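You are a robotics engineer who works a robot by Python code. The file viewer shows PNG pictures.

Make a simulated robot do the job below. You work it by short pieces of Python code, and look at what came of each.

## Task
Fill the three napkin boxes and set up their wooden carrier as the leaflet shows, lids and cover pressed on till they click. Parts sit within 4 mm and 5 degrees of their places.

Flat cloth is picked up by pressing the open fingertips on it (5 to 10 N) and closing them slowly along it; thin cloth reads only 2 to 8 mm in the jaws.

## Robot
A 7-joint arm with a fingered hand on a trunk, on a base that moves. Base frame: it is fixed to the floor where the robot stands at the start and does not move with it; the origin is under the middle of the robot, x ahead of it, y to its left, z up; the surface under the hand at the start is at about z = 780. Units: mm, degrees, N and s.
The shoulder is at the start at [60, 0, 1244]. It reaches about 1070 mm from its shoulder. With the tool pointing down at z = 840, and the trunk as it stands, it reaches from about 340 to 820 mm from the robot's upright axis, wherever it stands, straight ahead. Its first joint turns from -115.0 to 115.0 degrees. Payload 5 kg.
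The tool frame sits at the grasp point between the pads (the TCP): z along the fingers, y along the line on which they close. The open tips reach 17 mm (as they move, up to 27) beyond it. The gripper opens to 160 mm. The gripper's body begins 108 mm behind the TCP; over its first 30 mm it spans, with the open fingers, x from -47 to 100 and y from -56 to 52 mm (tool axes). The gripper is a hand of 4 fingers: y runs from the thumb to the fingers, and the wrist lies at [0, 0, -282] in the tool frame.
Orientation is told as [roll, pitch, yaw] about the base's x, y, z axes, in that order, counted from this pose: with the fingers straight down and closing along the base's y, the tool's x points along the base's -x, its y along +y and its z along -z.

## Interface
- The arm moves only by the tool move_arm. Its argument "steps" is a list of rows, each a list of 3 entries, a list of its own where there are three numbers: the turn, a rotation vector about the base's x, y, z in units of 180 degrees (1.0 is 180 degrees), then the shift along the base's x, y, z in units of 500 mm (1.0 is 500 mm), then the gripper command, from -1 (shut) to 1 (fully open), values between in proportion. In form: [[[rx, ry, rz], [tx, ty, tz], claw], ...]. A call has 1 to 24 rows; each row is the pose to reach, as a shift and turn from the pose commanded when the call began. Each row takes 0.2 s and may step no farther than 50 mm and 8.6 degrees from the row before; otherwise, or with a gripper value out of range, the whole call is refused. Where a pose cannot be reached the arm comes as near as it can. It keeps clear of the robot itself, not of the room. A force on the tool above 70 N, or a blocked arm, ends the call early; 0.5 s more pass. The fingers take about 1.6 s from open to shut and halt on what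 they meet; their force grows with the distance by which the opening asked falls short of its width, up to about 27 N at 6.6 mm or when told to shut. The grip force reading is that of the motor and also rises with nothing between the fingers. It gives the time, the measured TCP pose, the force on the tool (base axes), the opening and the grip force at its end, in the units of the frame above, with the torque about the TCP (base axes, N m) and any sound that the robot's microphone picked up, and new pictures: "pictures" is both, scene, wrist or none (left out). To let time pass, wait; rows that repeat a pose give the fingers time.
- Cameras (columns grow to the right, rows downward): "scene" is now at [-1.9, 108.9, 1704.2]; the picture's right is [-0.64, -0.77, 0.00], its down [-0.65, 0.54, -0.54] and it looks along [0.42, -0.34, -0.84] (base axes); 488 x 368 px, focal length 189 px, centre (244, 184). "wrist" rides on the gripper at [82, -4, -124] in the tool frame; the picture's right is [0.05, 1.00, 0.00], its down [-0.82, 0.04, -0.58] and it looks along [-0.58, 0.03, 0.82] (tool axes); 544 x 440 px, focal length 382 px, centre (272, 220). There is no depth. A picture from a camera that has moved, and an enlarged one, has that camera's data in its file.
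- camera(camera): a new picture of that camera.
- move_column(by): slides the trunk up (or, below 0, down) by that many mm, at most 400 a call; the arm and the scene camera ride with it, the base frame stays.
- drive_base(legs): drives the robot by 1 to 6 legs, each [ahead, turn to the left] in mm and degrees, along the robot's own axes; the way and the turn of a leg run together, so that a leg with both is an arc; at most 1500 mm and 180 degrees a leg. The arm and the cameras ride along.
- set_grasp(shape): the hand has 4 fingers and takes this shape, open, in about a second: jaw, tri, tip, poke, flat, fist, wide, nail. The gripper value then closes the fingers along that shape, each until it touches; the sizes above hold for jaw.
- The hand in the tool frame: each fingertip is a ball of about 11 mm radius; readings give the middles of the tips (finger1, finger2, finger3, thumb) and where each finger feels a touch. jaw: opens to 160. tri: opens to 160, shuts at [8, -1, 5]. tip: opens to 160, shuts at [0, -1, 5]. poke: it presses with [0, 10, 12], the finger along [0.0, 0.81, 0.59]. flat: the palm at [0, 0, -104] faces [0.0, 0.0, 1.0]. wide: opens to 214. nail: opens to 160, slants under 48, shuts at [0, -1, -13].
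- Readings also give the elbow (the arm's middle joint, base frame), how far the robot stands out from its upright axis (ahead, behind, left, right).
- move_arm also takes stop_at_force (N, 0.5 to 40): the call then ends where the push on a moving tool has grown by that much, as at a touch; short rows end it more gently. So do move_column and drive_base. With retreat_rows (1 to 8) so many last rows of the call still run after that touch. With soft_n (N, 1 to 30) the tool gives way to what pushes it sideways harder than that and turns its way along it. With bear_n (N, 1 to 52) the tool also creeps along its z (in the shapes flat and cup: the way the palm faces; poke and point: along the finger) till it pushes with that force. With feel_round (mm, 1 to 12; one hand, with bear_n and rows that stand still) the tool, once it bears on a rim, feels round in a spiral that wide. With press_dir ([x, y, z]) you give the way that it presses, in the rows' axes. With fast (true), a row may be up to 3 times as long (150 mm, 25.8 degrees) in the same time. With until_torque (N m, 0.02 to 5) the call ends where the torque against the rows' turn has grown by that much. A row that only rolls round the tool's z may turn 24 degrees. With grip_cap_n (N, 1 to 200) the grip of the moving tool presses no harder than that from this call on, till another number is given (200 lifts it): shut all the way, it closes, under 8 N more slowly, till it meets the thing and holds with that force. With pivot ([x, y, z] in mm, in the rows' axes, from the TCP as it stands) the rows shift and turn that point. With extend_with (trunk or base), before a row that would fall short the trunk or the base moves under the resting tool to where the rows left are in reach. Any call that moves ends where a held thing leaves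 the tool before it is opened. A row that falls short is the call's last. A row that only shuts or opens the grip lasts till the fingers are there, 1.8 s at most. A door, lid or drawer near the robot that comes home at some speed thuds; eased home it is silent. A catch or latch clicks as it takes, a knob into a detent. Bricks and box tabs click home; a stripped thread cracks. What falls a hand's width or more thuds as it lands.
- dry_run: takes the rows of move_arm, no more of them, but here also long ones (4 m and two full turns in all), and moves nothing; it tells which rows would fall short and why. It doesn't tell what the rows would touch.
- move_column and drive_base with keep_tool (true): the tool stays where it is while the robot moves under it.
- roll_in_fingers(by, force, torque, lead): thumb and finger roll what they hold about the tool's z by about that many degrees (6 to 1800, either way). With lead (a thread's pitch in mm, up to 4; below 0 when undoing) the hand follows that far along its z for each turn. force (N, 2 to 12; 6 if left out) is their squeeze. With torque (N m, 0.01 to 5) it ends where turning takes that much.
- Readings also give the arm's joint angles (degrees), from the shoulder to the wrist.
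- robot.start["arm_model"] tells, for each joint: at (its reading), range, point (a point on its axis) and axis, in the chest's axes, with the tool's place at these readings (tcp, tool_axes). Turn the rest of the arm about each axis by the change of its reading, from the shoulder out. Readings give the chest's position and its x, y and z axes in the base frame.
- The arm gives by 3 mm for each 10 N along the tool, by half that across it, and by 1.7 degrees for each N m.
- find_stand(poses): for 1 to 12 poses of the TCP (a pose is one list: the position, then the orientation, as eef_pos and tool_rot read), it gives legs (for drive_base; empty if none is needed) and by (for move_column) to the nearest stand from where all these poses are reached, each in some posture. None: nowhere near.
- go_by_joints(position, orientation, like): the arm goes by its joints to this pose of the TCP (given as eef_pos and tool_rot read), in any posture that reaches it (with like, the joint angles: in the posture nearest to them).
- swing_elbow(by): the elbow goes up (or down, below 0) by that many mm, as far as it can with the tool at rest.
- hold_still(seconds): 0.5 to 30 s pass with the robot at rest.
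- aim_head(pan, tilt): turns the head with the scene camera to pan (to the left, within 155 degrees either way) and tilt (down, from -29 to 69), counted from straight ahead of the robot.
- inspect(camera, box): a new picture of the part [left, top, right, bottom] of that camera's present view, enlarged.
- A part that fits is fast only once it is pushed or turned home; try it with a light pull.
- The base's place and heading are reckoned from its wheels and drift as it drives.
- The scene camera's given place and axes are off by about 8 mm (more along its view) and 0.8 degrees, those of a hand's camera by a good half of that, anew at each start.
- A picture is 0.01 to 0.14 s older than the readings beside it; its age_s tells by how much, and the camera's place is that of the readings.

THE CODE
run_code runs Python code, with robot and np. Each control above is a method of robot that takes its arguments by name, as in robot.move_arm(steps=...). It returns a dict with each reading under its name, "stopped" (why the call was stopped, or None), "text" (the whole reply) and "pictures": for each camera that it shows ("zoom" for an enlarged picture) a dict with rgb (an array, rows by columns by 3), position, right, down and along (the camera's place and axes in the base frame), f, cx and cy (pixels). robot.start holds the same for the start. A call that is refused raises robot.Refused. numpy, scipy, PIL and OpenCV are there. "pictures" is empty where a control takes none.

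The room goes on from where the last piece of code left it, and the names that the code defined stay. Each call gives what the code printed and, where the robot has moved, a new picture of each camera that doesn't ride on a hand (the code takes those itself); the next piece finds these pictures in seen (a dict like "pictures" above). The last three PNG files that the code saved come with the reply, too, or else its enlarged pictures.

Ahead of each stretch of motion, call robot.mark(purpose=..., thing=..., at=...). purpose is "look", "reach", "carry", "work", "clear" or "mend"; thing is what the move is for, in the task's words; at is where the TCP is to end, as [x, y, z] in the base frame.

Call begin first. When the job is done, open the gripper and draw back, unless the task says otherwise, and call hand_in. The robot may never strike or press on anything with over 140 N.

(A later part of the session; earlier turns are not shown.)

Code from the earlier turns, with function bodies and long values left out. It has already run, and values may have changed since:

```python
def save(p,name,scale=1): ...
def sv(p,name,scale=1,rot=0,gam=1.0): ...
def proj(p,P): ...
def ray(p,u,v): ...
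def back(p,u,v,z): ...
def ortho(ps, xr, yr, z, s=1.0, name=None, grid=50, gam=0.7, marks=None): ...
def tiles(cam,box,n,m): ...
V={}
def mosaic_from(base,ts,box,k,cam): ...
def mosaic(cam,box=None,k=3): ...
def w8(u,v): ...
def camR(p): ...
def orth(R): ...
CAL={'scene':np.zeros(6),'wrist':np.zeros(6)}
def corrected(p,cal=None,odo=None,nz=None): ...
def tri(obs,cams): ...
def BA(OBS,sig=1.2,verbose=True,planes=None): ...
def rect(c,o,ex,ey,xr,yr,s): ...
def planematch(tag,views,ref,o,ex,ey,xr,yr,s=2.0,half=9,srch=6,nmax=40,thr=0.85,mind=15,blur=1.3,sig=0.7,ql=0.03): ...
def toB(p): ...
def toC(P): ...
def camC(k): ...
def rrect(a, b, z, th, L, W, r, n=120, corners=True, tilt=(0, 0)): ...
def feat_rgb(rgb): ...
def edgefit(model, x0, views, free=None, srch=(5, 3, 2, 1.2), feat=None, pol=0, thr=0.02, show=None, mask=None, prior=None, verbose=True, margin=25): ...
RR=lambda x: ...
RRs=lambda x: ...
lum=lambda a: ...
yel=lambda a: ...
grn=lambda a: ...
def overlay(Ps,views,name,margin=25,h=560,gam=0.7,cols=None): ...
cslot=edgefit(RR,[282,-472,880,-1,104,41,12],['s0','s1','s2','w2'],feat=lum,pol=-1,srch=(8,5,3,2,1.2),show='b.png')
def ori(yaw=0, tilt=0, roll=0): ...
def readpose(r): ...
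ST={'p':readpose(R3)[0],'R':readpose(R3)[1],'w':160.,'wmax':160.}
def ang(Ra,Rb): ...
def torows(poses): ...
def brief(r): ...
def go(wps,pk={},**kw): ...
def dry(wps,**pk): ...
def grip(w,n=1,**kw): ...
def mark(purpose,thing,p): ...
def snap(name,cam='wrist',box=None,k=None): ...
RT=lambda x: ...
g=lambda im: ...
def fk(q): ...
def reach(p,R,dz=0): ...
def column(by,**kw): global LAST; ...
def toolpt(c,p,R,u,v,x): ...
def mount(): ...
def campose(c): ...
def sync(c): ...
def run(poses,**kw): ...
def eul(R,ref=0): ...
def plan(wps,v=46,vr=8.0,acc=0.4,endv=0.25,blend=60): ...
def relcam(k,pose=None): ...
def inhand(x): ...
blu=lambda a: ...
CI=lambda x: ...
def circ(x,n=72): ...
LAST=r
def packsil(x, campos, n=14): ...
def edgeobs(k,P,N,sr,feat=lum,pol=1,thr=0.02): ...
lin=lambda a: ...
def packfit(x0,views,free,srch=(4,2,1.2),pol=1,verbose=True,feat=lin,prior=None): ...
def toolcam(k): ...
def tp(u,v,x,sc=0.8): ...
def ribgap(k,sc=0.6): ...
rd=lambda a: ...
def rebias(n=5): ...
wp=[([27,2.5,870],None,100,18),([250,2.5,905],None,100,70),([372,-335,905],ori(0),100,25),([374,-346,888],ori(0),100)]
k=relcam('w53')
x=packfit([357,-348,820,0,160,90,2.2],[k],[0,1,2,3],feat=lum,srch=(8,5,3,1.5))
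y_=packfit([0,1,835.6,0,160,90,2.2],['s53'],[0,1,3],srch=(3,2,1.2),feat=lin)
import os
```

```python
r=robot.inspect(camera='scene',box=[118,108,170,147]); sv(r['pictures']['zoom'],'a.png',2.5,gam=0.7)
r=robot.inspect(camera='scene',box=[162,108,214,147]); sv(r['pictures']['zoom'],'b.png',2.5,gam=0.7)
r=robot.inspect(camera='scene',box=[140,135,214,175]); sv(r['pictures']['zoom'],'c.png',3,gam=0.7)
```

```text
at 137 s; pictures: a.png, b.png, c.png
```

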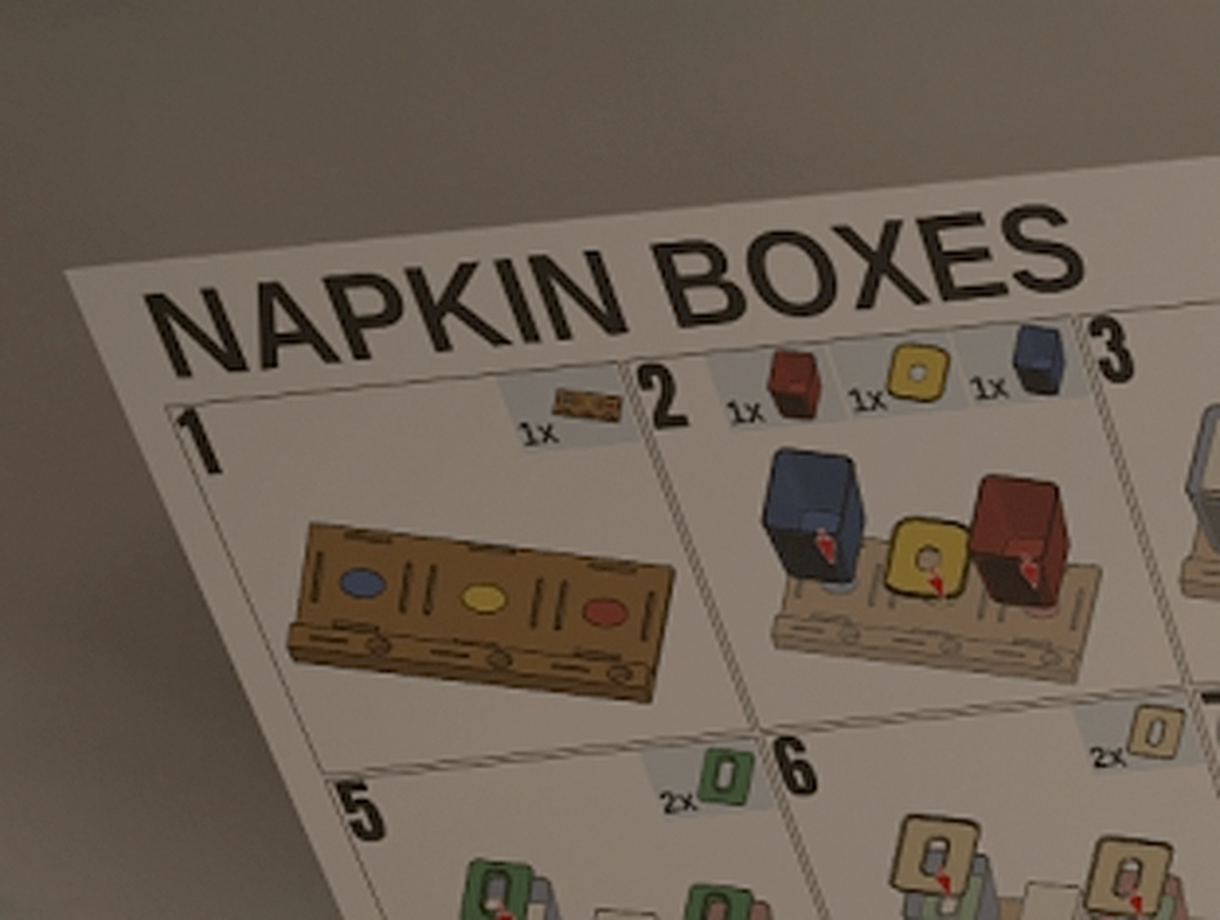

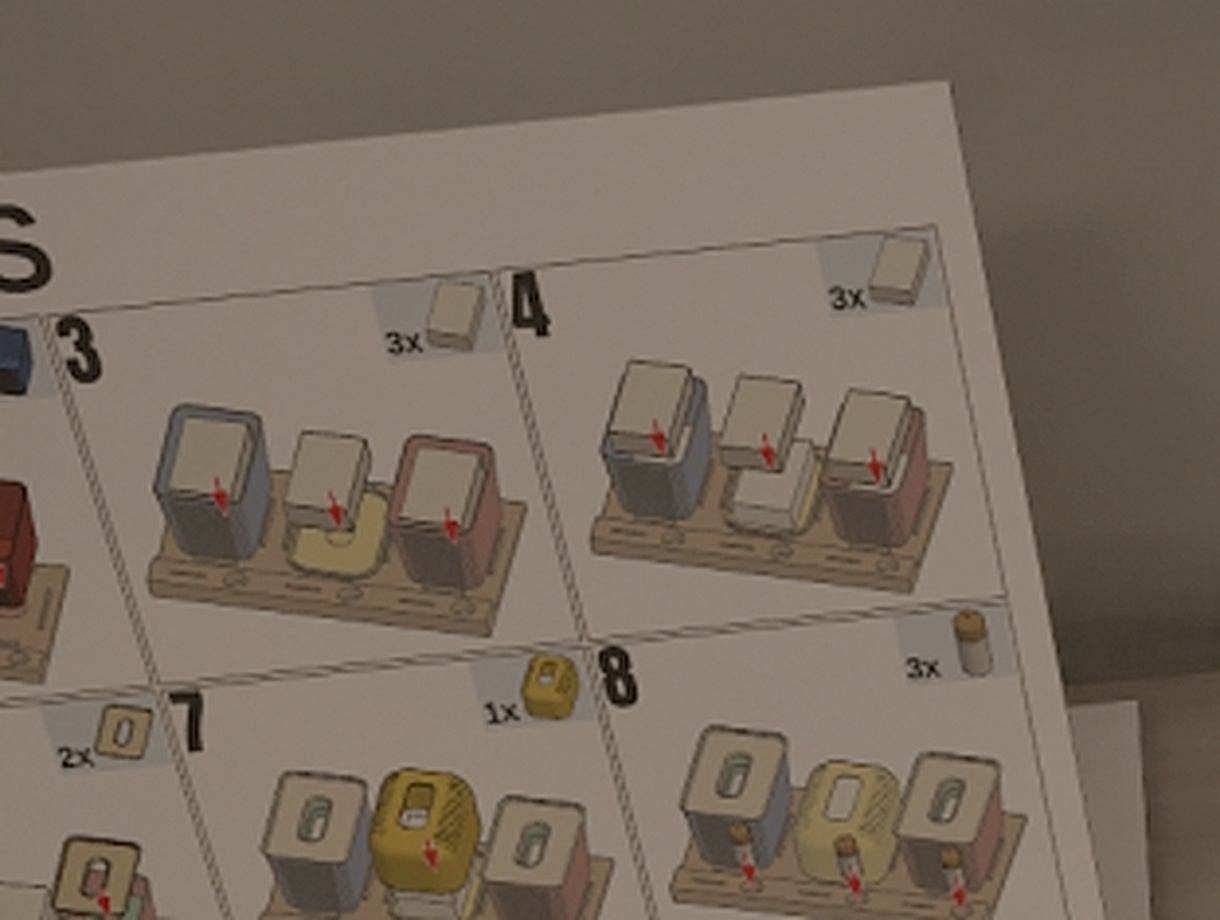

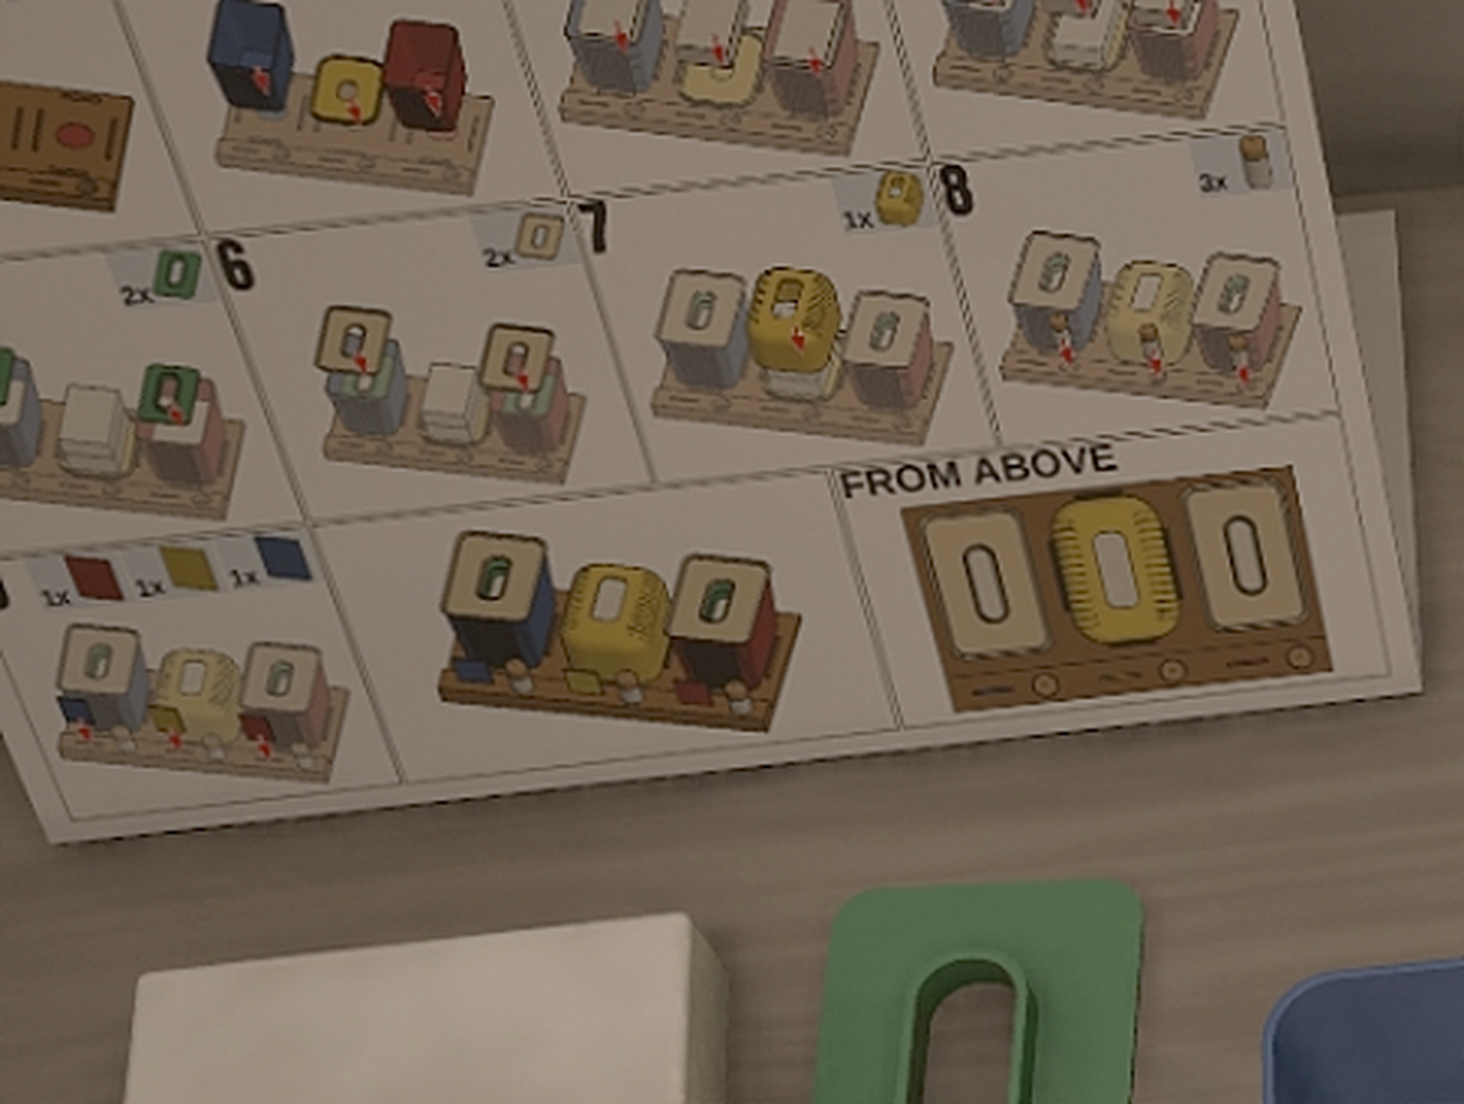

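```python
k=relcam('w54'); c=camC(k)
def toolpt(c,u,v,x,pose=None):
    p,R=pose or (ST['p'],ST['R'])
    o=(c['position']-p)@R; d=ray(c,u,v)@R; t=(x-o[0])/d[0]; return o+t*d
for nm,(u,v,x) in dict(f1=(1547,380,43),f2=(1437,630,13),f3=(1343,822,-17),th=(233,565,14),th_out=(103,595,13),th_in=(360,560,13),f1in=(1432,370,42),f2in=(1345,610,12),f2out=(1520,640,12)).items():
    print(nm,toolpt(c,u,v,x).round(1))
print(LAST['fingertips'])
r=robot.inspect(camera='wrist',box=[360,90,480,230]); V['z54']=r['pictures']['zoom']; sv(V['z54'],'a.png',2.5,gam=0.6)
ortho(c,(330,450),(-460,-230),800,6,'b.png',grid=10,gam=0.6);
```

```text
f1 [ 43.   67.4 -24.2]
f2 [ 13.   68.5 -22.8]
f3 [-17.   67.8 -22.3]
th [ 14.  -64.9 -22.7]
th_out [ 13.  -76.2 -28.2]
th_in [ 13.  -52.7 -18.8]
f1in [ 42.   58.2 -20.3]
f2in [ 12.   60.2 -17.8]
f2out [ 12.   78.7 -22.5]
[[31.0, 60.0, 6.6], [0.7, 59.9, 6.6], [-29.7, 59.6, 5.6], [-0.1, -63.3, 4.6]]
at 137 s; pictures: a.png, b.png
```

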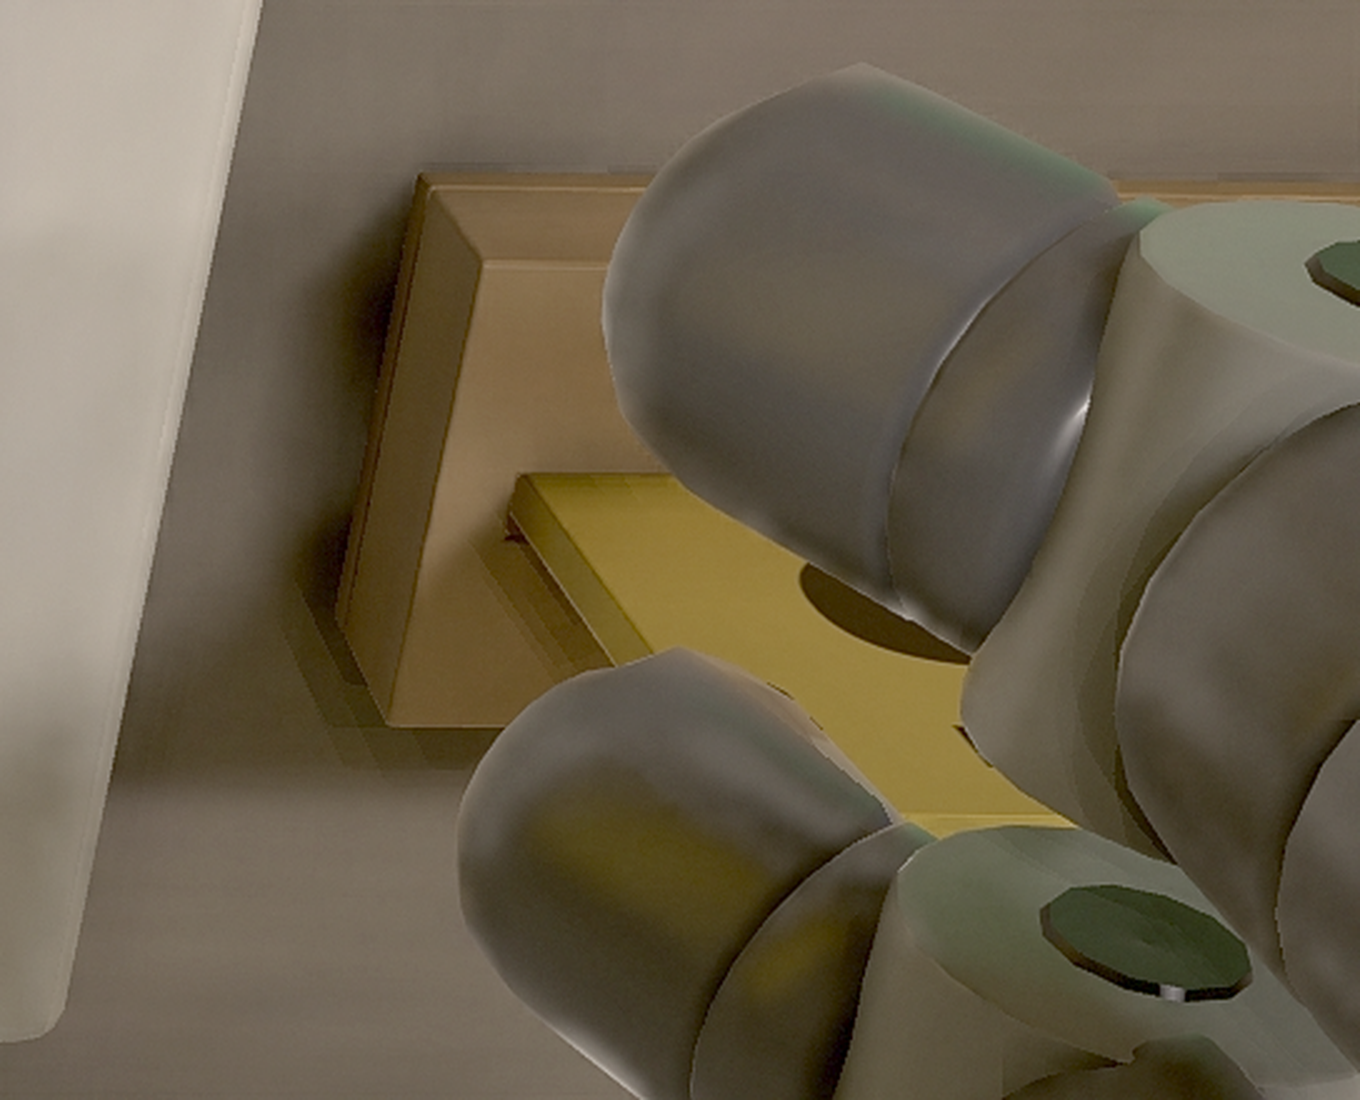

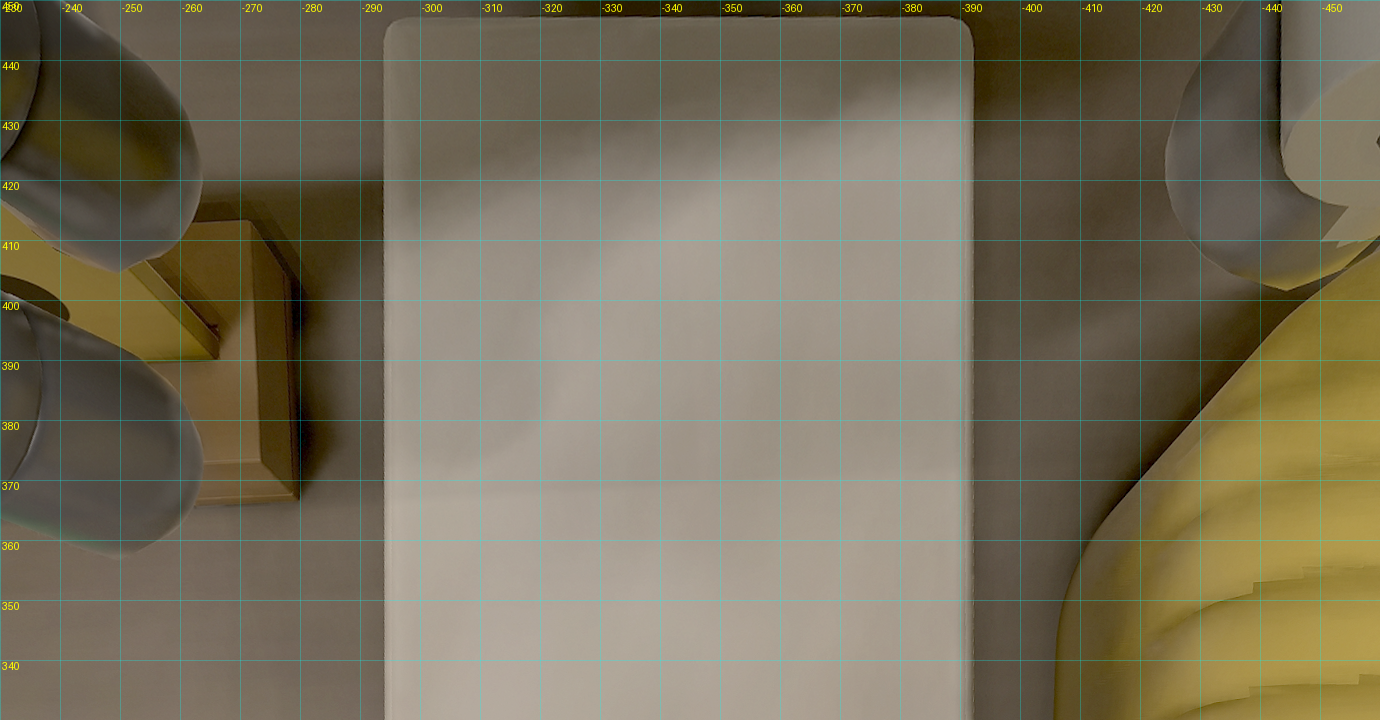

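```python
mark('reach','napkin pack (second, for the yellow base)',(377.5,-344,819))
r=go([((377.5,-344.2,866),ori(0),96.5,8),((377.5,-344.2,819),None,96.5)],pk=dict(v=20),stop_at_force=3)
snap('w55'); k=relcam('w55'); sv(V['w55'],'a.png',1,gam=0.7)
```

```text
rows 6
t 139.9 at [ 377.6 -345.   817.9] -cmd [ 0.1 -0.8 -1.1] rot [-0.2  -0.2  -0.11] F [ 0.3  0.2 -0.1] M [0.02 0.04 0.05] w 98.2 gf 0.0 | stopped: None
   fingertips: [[29.7, 59.1, 6.9], [0.6, 59.0, 6.0], [-29.7, 59.6, 5.6], [0.3, -61.8, 3.8]] | touch: [-, -, -, [10.2, -77.5, -30.0]] | joint angles: [13.4, 96.7, -42.7, 25.2, -110.6, -77.0, 81.8] | elbow: [506.9, -521.6, 1236.7] | joints allow a turn about the tool's z of: [90.0, -250.0] | trunk travel left (down, up): [-923.0, 67.0]
at 140 s; pictures: scene, a.png
```

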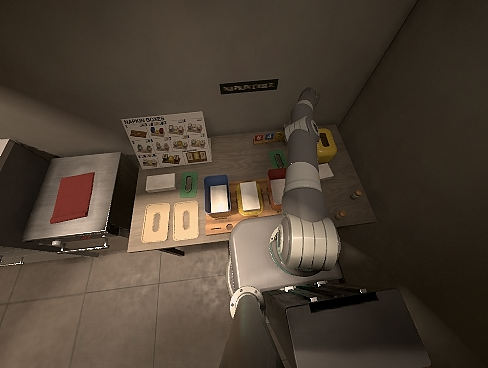

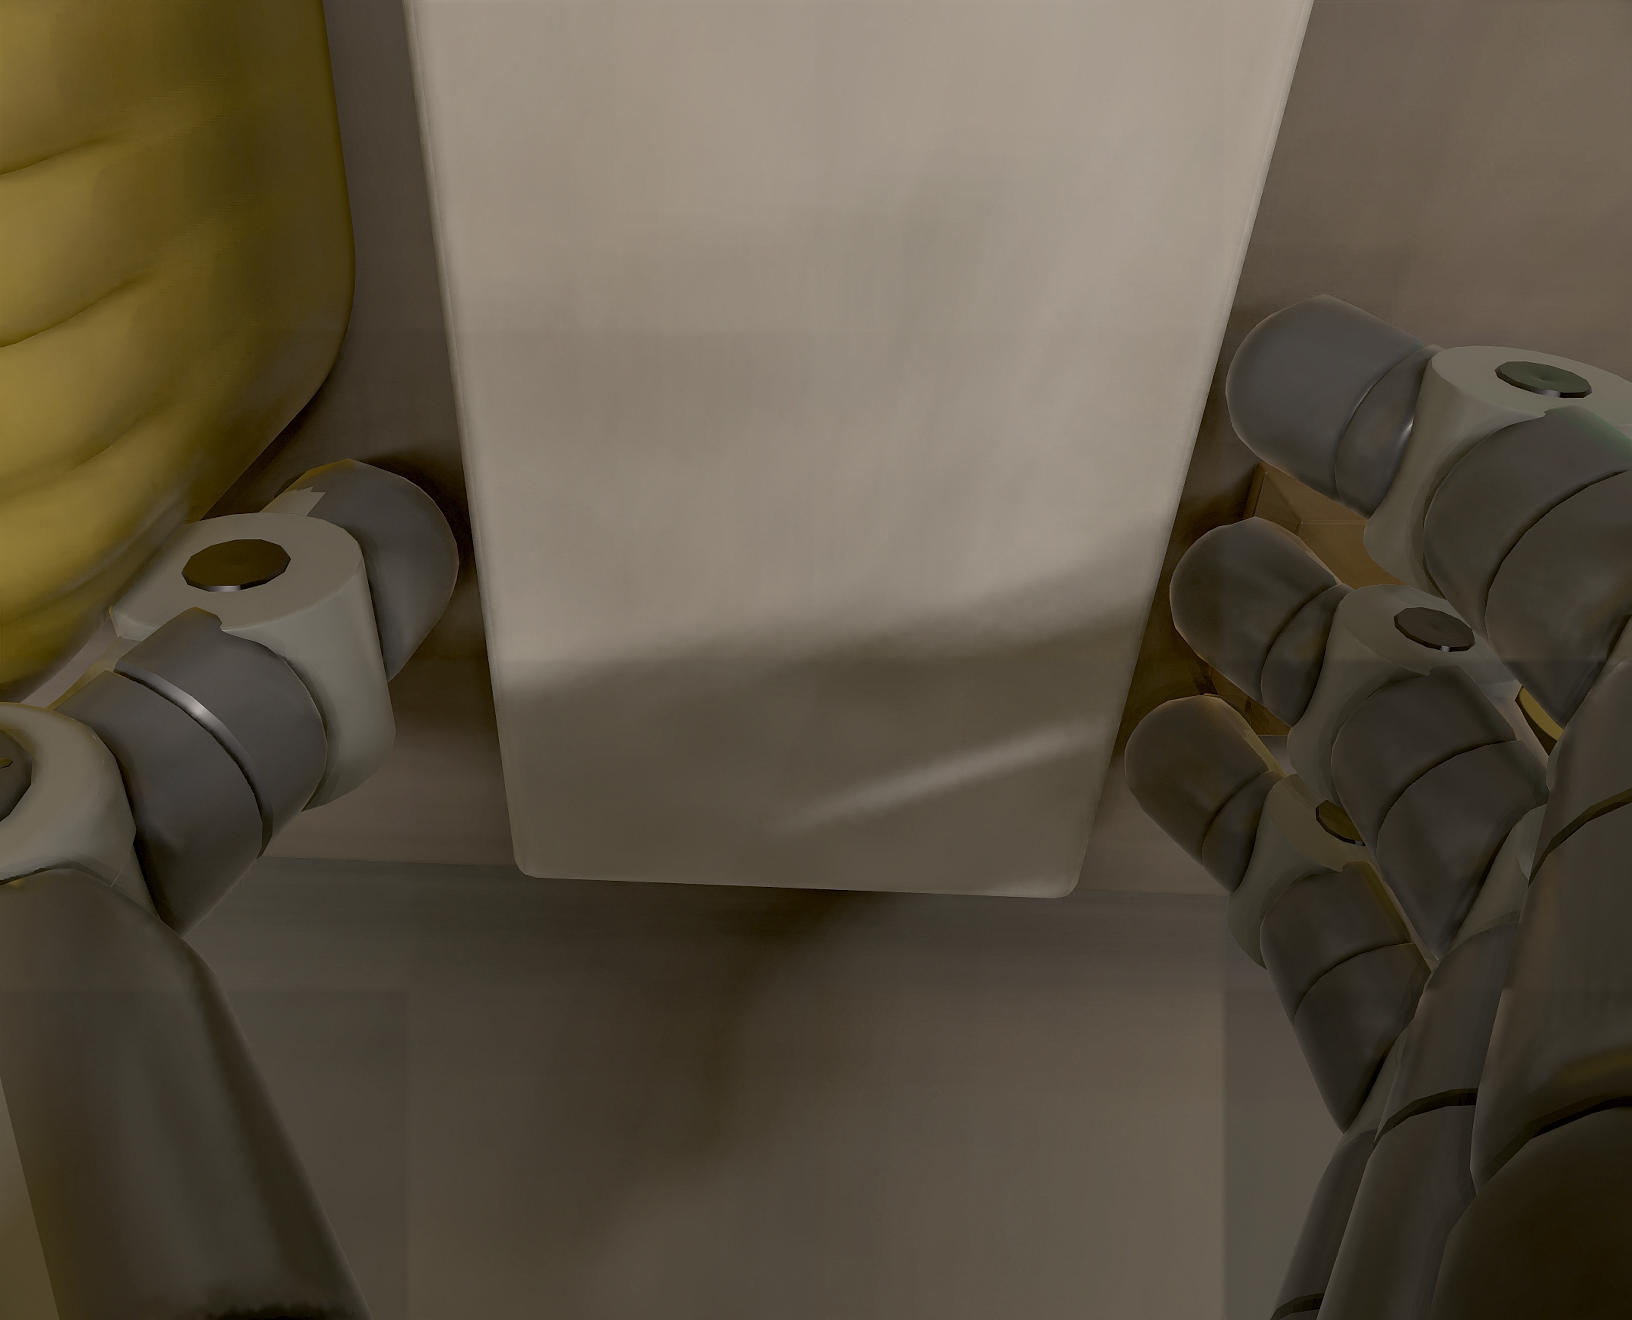

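```python
r=grip(80,grip_cap_n=10)
snap('w56'); k=relcam('w56')
x=packfit([354,-343.9,820.2,0,160,90,2.2],[k],[0,1,2,3],feat=lum)
print(inhand(x))
overlay([packsil(x,camC(k)['position'])[0]],[k],'a.png',h=900,margin=200)
```

```text
t 141.3 at [ 377.6 -345.2  818.2] -cmd [ 0.1 -1.  -0.8] rot [-0.2  -0.2  -0.11] F [1.  0.1 0.8] M [-0.06 -0.02 -0.02] w 85.5 gf 10.5 | stopped: None
   mean force: [-0.04, 0.12, 0.16] | fingertips: [[30.4, 53.0, 6.1], [-0.2, 53.7, 5.7], [-29.4, 53.4, 6.0], [0.1, -56.1, 3.9]] | touch: [[29.9, 43.7, 6.1], [-0.4, 44.3, 6.6], [-29.7, 44.1, 6.2], [0.0, -45.2, 4.4]] | joint angles: [13.3, 96.7, -42.7, 25.2, -110.6, -76.9, 81.7] | elbow: [506.9, -521.6, 1236.7] | joints allow a turn about the tool's z of: [90.0, -250.0] | trunk travel left (down, up): [-923.0, 67.0]
[ 353.23 -345.32  820.6    -0.2   160.     90.      2.2     0.      0.  ] {'w56c': [14, 0, 22, 22]} med 0.13
(array([24.27, -1.12, -1.6 ]), array([[-1., -0.,  0.],
       [-0.,  1.,  0.],
       [ 0.,  0., -1.]]))
at 141 s; pictures: scene, a.png
```

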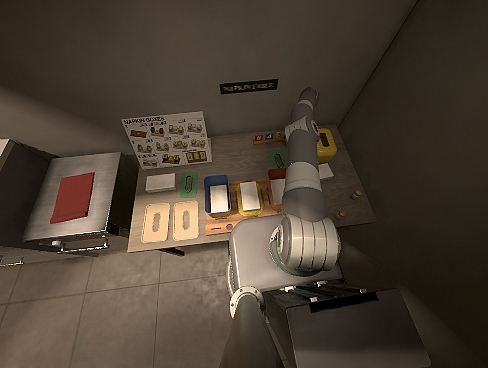

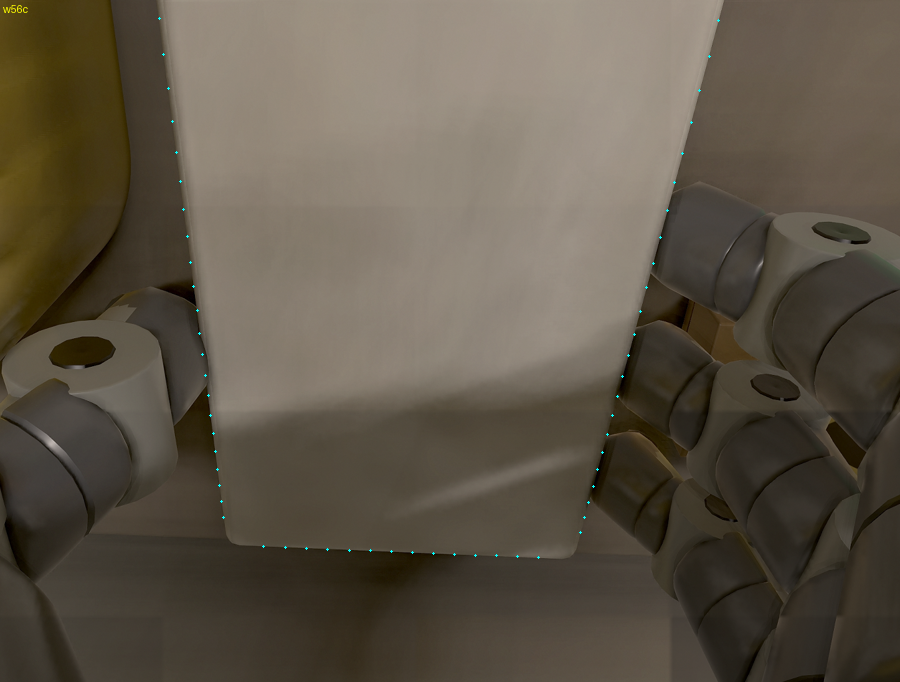

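```python
mark('carry','napkin pack (second) onto the yellow base',(24.8,2.5,874))
wps=[((377.5,-344.2,908),None,None,25),((262,2.5,915),None,None,70),((24.8,2.5,900),None,None,15),((24.8,2.5,884),None,None)]
dry(wps)
r=go(wps)
snap('w57'); k=relcam('w57'); snap('s57','scene',[190,140,300,235])
x=packfit([0.5,1.4,885.6,-0.2,160,90,2.2],[k],[0,1,2,3,8],feat=lum)
print(inhand(x))
overlay([packsil(x,camC(k)['position'])[0]],[k],'a.png',h=900,margin=400)
sv(V['s57'],'b.png',2,gam=0.8)
```

```text
17 rows: every row is in reach
fingertips at the last pose, as now bent (base frame): [[510.0, -278.0, 878.0], [540.0, -284.0, 878.0], [569.0, -290.0, 878.0], [516.0, -390.0, 880.0]]
rows 17
t 145.2 at [ 23.9   2.8 884.4] -cmd [-0.9  0.3  0.4] rot [-0.2  -0.3  -0.11] F [-0.  -0.4 -0.2] M [ 0.03  0.02 -0.03] w 85.1 gf 9.9 | stopped: None
   fingertips: [[30.0, 51.7, 6.0], [0.6, 51.8, 6.9], [-29.8, 51.9, 6.3], [0.3, -57.4, 4.3]] | touch: [[29.7, 44.1, 5.7], [0.1, 44.2, 6.8], [-29.8, 43.9, 6.1], [0.0, -46.0, 3.4]] | joint angles: [-39.4, 50.5, -27.7, 132.4, -85.2, -24.0, 30.3] | elbow: [459.5, -202.8, 1532.4] | joints allow a turn about the tool's z of: [140.0, -240.0] | trunk travel left (down, up): [-923.0, 67.0]
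[  1.92   0.89 885.05  -0.26 160.    90.     2.2    0.     0.37] {'w57c': [6, 0, 23, 18]} med 0.39
(array([22.88, -1.61, -1.05]), array([[-1.  , -0.  , -0.01],
       [-0.  ,  1.  , -0.  ],
       [ 0.01,  0.  , -1.  ]]))
at 145 s; pictures: scene, a.png, b.png
```

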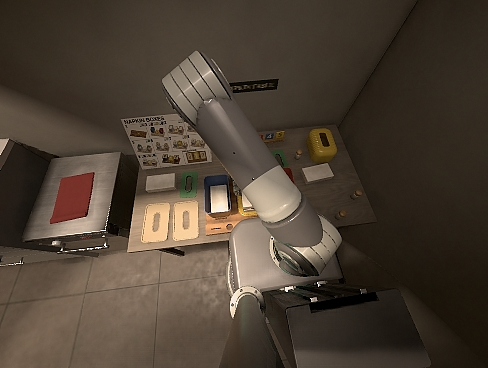

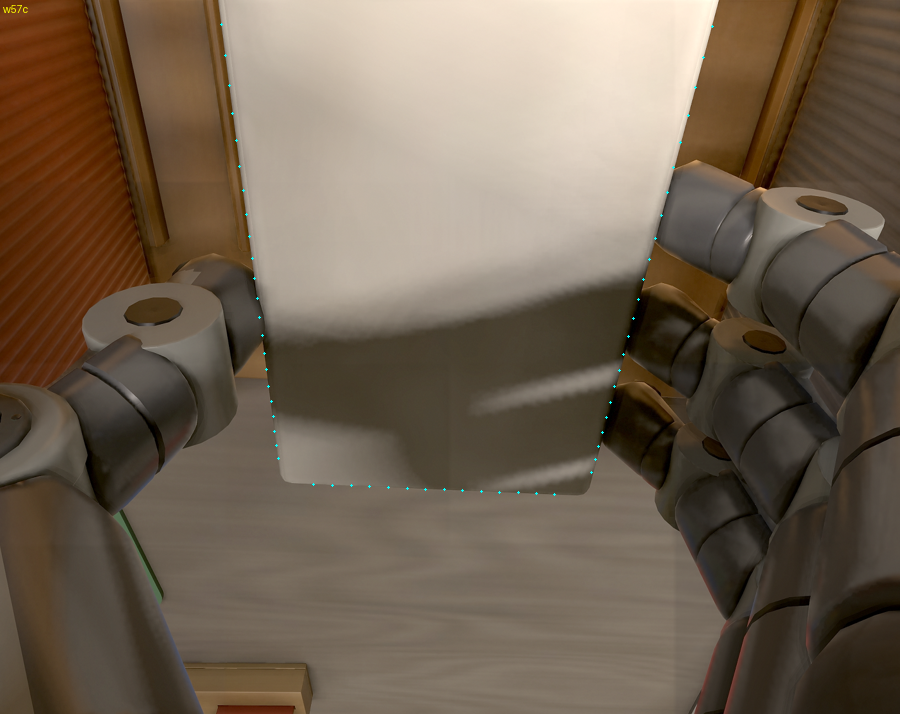

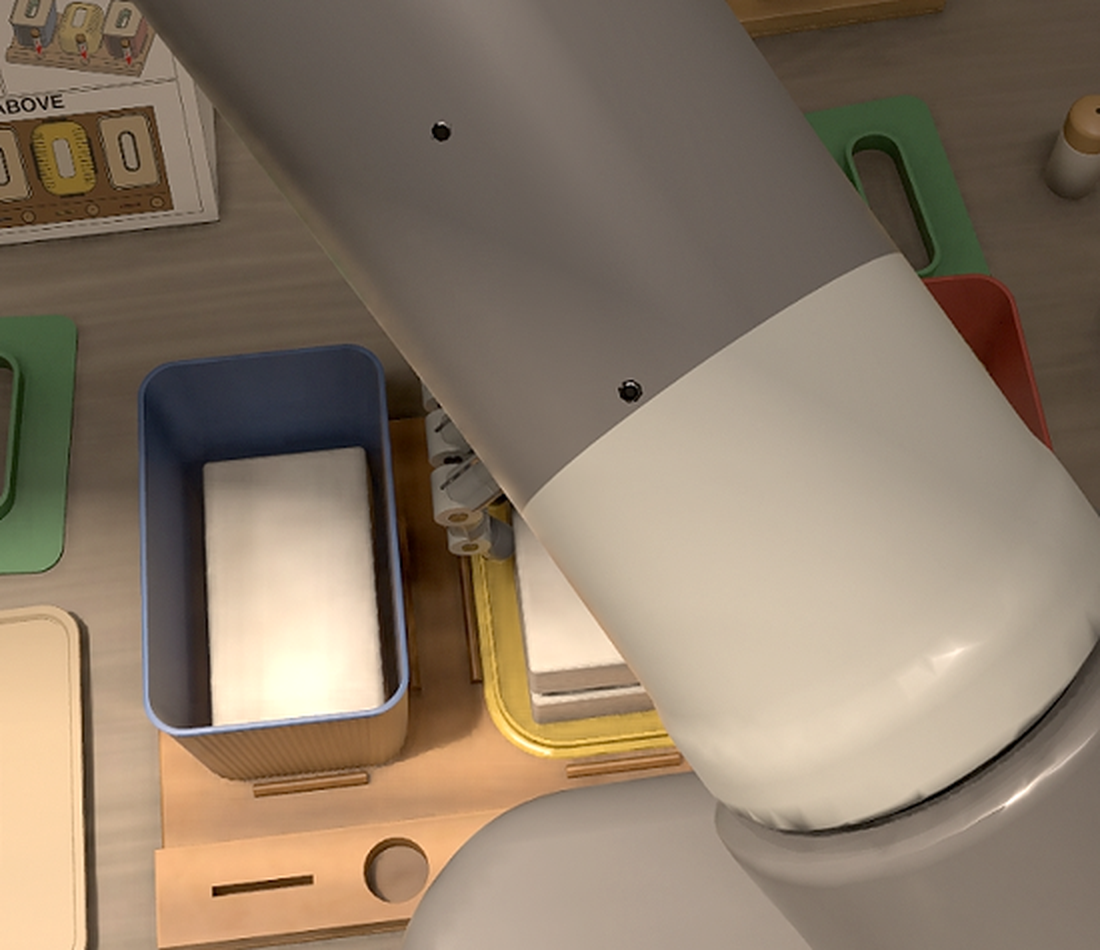

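```python
c=camC('s57')
x2=np.array([0.5,1.4,885.6,-0.2,160,90,2.2,0,0]); x1=np.array([0.1,1.2,835.6,0.5,160,90,2.2,0,0])
P2=rrect(0.0,1.4,885,-0.3,160,90,2.2)[0]; P1=rrect(0.1,1.2,835.6,0.5,160,90,2.2)[0];P3=rrect(0.1,1.2,796,0.5,160,90,2.2)[0]; P4=rrect(0.0,1.4,845.6,-0.3,160,90,2.2)[0]
sel=lambda P:P[(P[:,0]<-40)&(P[:,1]>-20)]
overlay([sel(P2),sel(P1),sel(P3)],['s57'],'a.png',h=900,margin=20,gam=1.0)
```

```text
at 145 s; pictures: a.png
```

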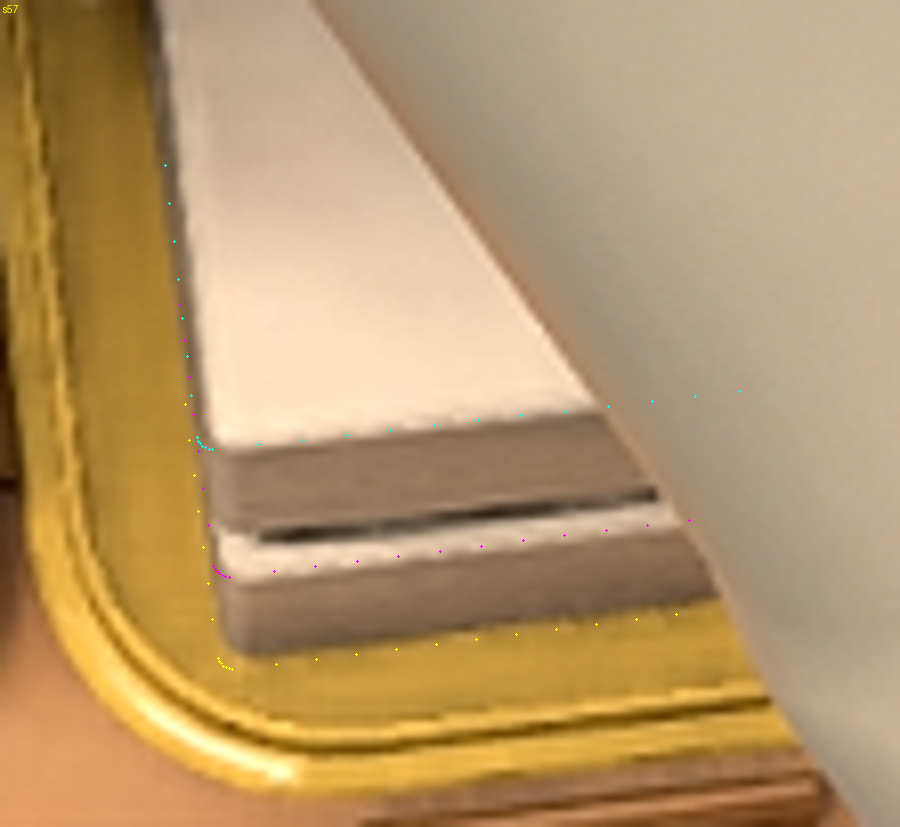

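```python
r=run([((24.6,2.7,879),ori(0.3),80),((24.6,2.7,875),ori(0.3),80),((24.6,2.7,873),ori(0.3),80),((24.6,2.7,871.5),ori(0.3),80)],stop_at_force=2)
snap('w58'); k=relcam('w58')
x=packfit([0.5,1.4,875.6,0,160,90,2.2],[k],[0,1,2,3,8],feat=lum)
print(inhand(x))
snap('s58','scene',[270,130,380,235]); 
c=camC('s58')
ortho(c,(-50,420),(-600,-250),820,2.5,'a.png',grid=50,gam=0.7);
```

```text
t 146.6 at [ 24.2   2.3 872.3] -cmd [-0.4 -0.4 -0. ] rot [-0.2  -0.2   0.09] F [-0.4  0.   1. ] M [-0.07  0.    0.  ] w 85.1 gf 10.3 | stopped: stopped in row 4: the force on the tool changed by as much as was asked; the commanded pose now lies on the row's line, as far along as the tool got
   fingertips: [[30.0, 51.7, 6.0], [0.6, 51.8, 6.9], [-29.8, 51.9, 6.3], [0.3, -57.4, 4.3]] | touch: [[29.7, 44.0, 6.1], [-0.3, 43.6, 6.5], [-29.9, 44.4, 6.1], [0.6, -46.0, 3.8]] | joint angles: [-38.6, 52.0, -26.7, 131.7, -82.3, -23.7, 27.1] | elbow: [466.9, -204.6, 1522.9] | joints allow a turn about the tool's z of: [140.0, -240.0] | trunk travel left (down, up): [-922.0, 68.0] | stopped in row 4: the force on the tool changed by as much as was asked; the commanded pose now lies on the row's line, as far along as the tool got
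[  1.78   0.96 873.58   0.03 160.    90.     2.2    0.     0.68] {'w58c': [6, 0, 23, 20]} med 0.56
(array([22.83, -1.62, -1.28]), array([[-1.  , -0.  , -0.01],
       [-0.  ,  1.  , -0.  ],
       [ 0.01, -0.  , -1.  ]]))
at 147 s; pictures: scene, a.png
```

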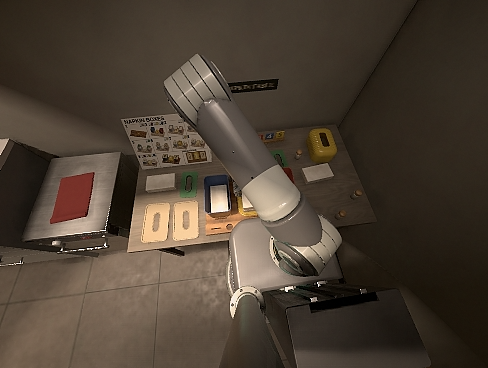

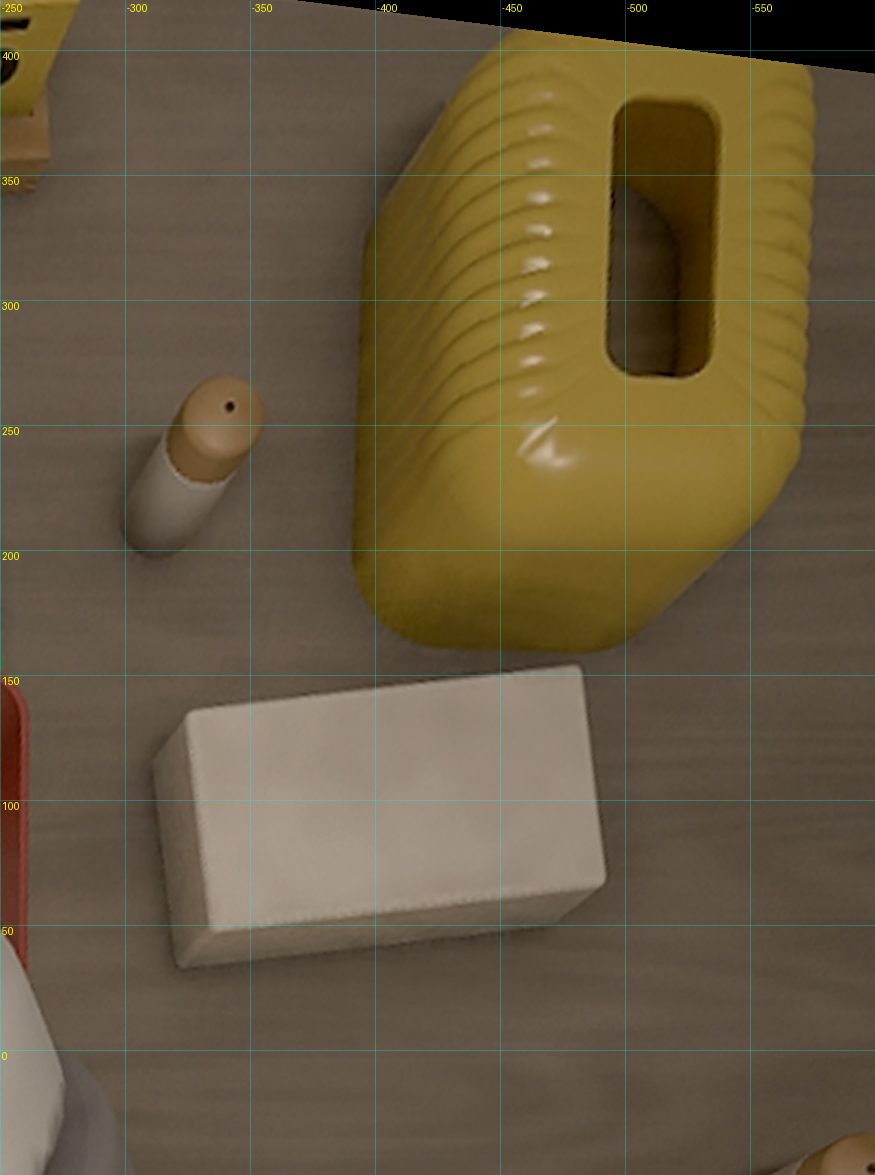

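```python
p4=packfit([101,-408,820,96.8,160,90,2.2],['s58'],[0,1,3],feat=lum)
print(cslot)
cs2=edgefit(RR,list(cslot),['s58'],[0,1,3],feat=yel,pol=-1)
overlay([packsil(p4,camC('s58')['position'])[0],RR(cs2)[0]],['s58'],'a.png',h=900,margin=60)
# clearance at the back of the pack
for da in (0,):
    R=ori(p4[3]-180)
    for nm,q in dict(f1=(42,80,-23),f3=(-42,80,-23),m1=(42,87,-58),m3=(-42,87,-58)).items(): print(nm,(np.array([p4[0],p4[1],818])+R@np.array(q)).round(1))
```

```text
[ 101.14 -408.92  820.     96.72  160.     90.      2.2     0.      0.  ] {'s58': [0, 14, 0, 28]} med 0.0
[ 282.59 -478.03  879.17   -2.25  103.74   40.86   12.8 ]
[ 282.92 -478.74  879.17    2.2   103.74   40.86   12.8 ] {'s58': (30, 0.28)}
f1 [ 175.7 -357.9  841. ]
f3 [ 185.5 -441.3  841. ]
m1 [ 182.6 -357.   876. ]
m3 [ 192.5 -440.5  876. ]
at 147 s; pictures: a.png
```

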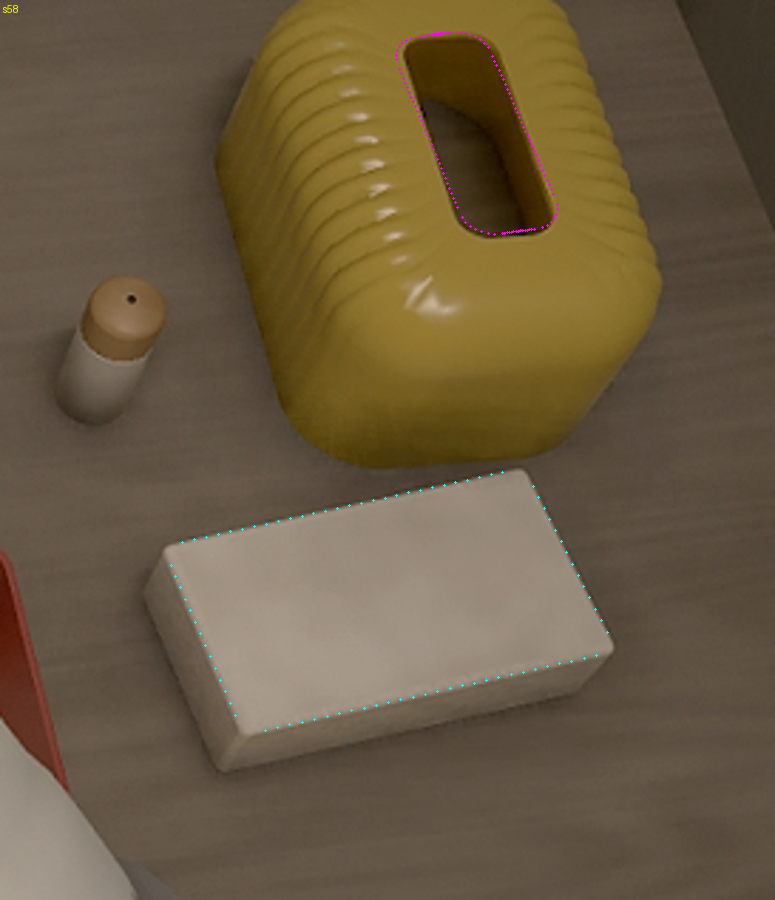

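```python
mark('clear','napkin pack on the yellow base',(24.6,2.7,950))
r=grip(99,grip_cap_n=4)
R4=ori(96.7); g4=np.array([101.8,-408.9,819])+R4@np.array([0,1.2,0])
mark('reach','napkin pack (second, for the red box)',g4)
wps=[((24.6,2.7,965),ori(0.3),100,22),((g4[0]-10,-300,965),ori(75),106,50),((g4[0],g4[1],900),R4,106,45),(g4,R4,106)]
ps=plan(wps); print(len(ps)); 
for p,R,w in ps: print(p.round(0),eul(R).round(0))
dry(wps)
```

```text
t 147.8 at [ 24.4   2.3 872.1] -cmd [-0.2 -0.4 -0.2] rot [-0.1  -0.2   0.09] F [ 0.4 -0.1 -0.4] M [-0.01 -0.    0.01] w 97.0 gf 0.1 | stopped: None
   mean force: [-0.21, 0.01, 0.31] | fingertips: [[30.5, 60.1, 6.9], [0.0, 60.1, 6.3], [-29.5, 60.3, 5.7], [0.6, -62.5, 3.8]] | joint angles: [-38.6, 52.0, -26.6, 131.7, -82.2, -23.7, 26.9] | elbow: [466.9, -204.6, 1522.9] | joints allow a turn about the tool's z of: [140.0, -240.0] | trunk travel left (down, up): [-922.0, 68.0]
18
[ 25.   3. 890.] [ 0. -0.  0.]
[ 25.   3. 925.] [ 0. -0.  0.]
[ 27.  -8. 964.] [ 3. -0.  0.]
[ 34. -39. 965.] [11. -0.  0.]
[ 40. -70. 965.] [18. -0.  0.]
[  47. -101.  965.] [26. -0.  0.]
[  54. -132.  965.] [34. -0.  0.]
[  61. -163.  965.] [41. -0.  0.]
[  68. -195.  965.] [49. -0.  0.]
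[  74. -226.  965.] [57. -0.  0.]
[  81. -257.  965.] [64. -0.  0.]
[  88. -289.  962.] [72. -0.  0.]
[  93. -324.  950.] [80. -0.  0.]
[  96. -362.  928.] [87. -0.  0.]
[  99. -396.  900.] [94. -0.  0.]
[ 101. -409.  859.] [97. -0.  0.]
[ 101. -409.  830.] [97. -0.  0.]
[ 101. -409.  819.] [97. -0.  0.]
18 rows: every row is in reach
fingertips at the last pose, as now bent (base frame): [[452.0, -778.0, 814.0], [455.0, -748.0, 813.0], [458.0, -718.0, 814.0], [576.0, -760.0, 817.0]]
at 148 s; pictures: scene
```

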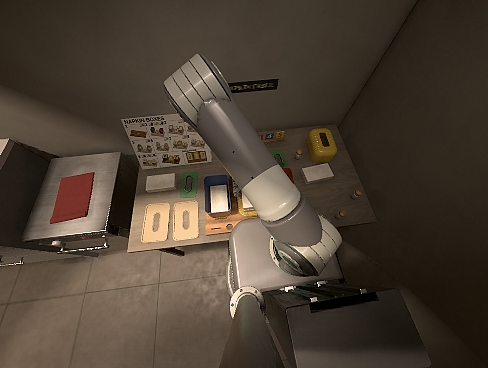

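```python
r=go(wps)
snap('w59'); k=relcam('w59'); snap('s59','scene',[190,140,300,235])
x=packfit([101.8,-408.9,820,96.7,160,90,2.2],[k],[0,1,2,3],feat=lum)
print(inhand(x))
overlay([packsil(x,camC(k)['position'])[0]],[k],'a.png',h=900,margin=400)
sv(V['s59'],'b.png',2,gam=0.8)
```

```text
rows 18
t 151.9 at [ 100.8 -408.7  820.3] -cmd [0.2 0.3 1.3] rot [ 0.3   0.03 -0.01] F [-0.2  0.1  0.1] M [-0.01 -0.    0.02] w 105.5 gf 0.0 | stopped: None
   fingertips: [[30.6, 63.7, 6.9], [-0.5, 63.1, 7.4], [-30.2, 62.4, 7.0], [0.3, -65.7, 4.2]] | joint angles: [19.1, 66.8, -25.5, 96.8, -117.4, -34.5, -75.9] | elbow: [480.4, -538.2, 1432.1] | joints allow a turn about the tool's z of: [250.0, -120.0] | trunk travel left (down, up): [-922.0, 68.0]
[ 102.15 -407.18  819.06   96.39  160.     90.      2.2     0.      0.  ] {'w59c': [14, 0, 28, 27]} med 0.28
(array([-1.66, -1.75, -0.06]), array([[-1.  , -0.01,  0.  ],
       [-0.01,  1.  ,  0.  ],
       [ 0.  ,  0.  , -1.  ]]))
at 152 s; pictures: scene, a.png, b.png
```

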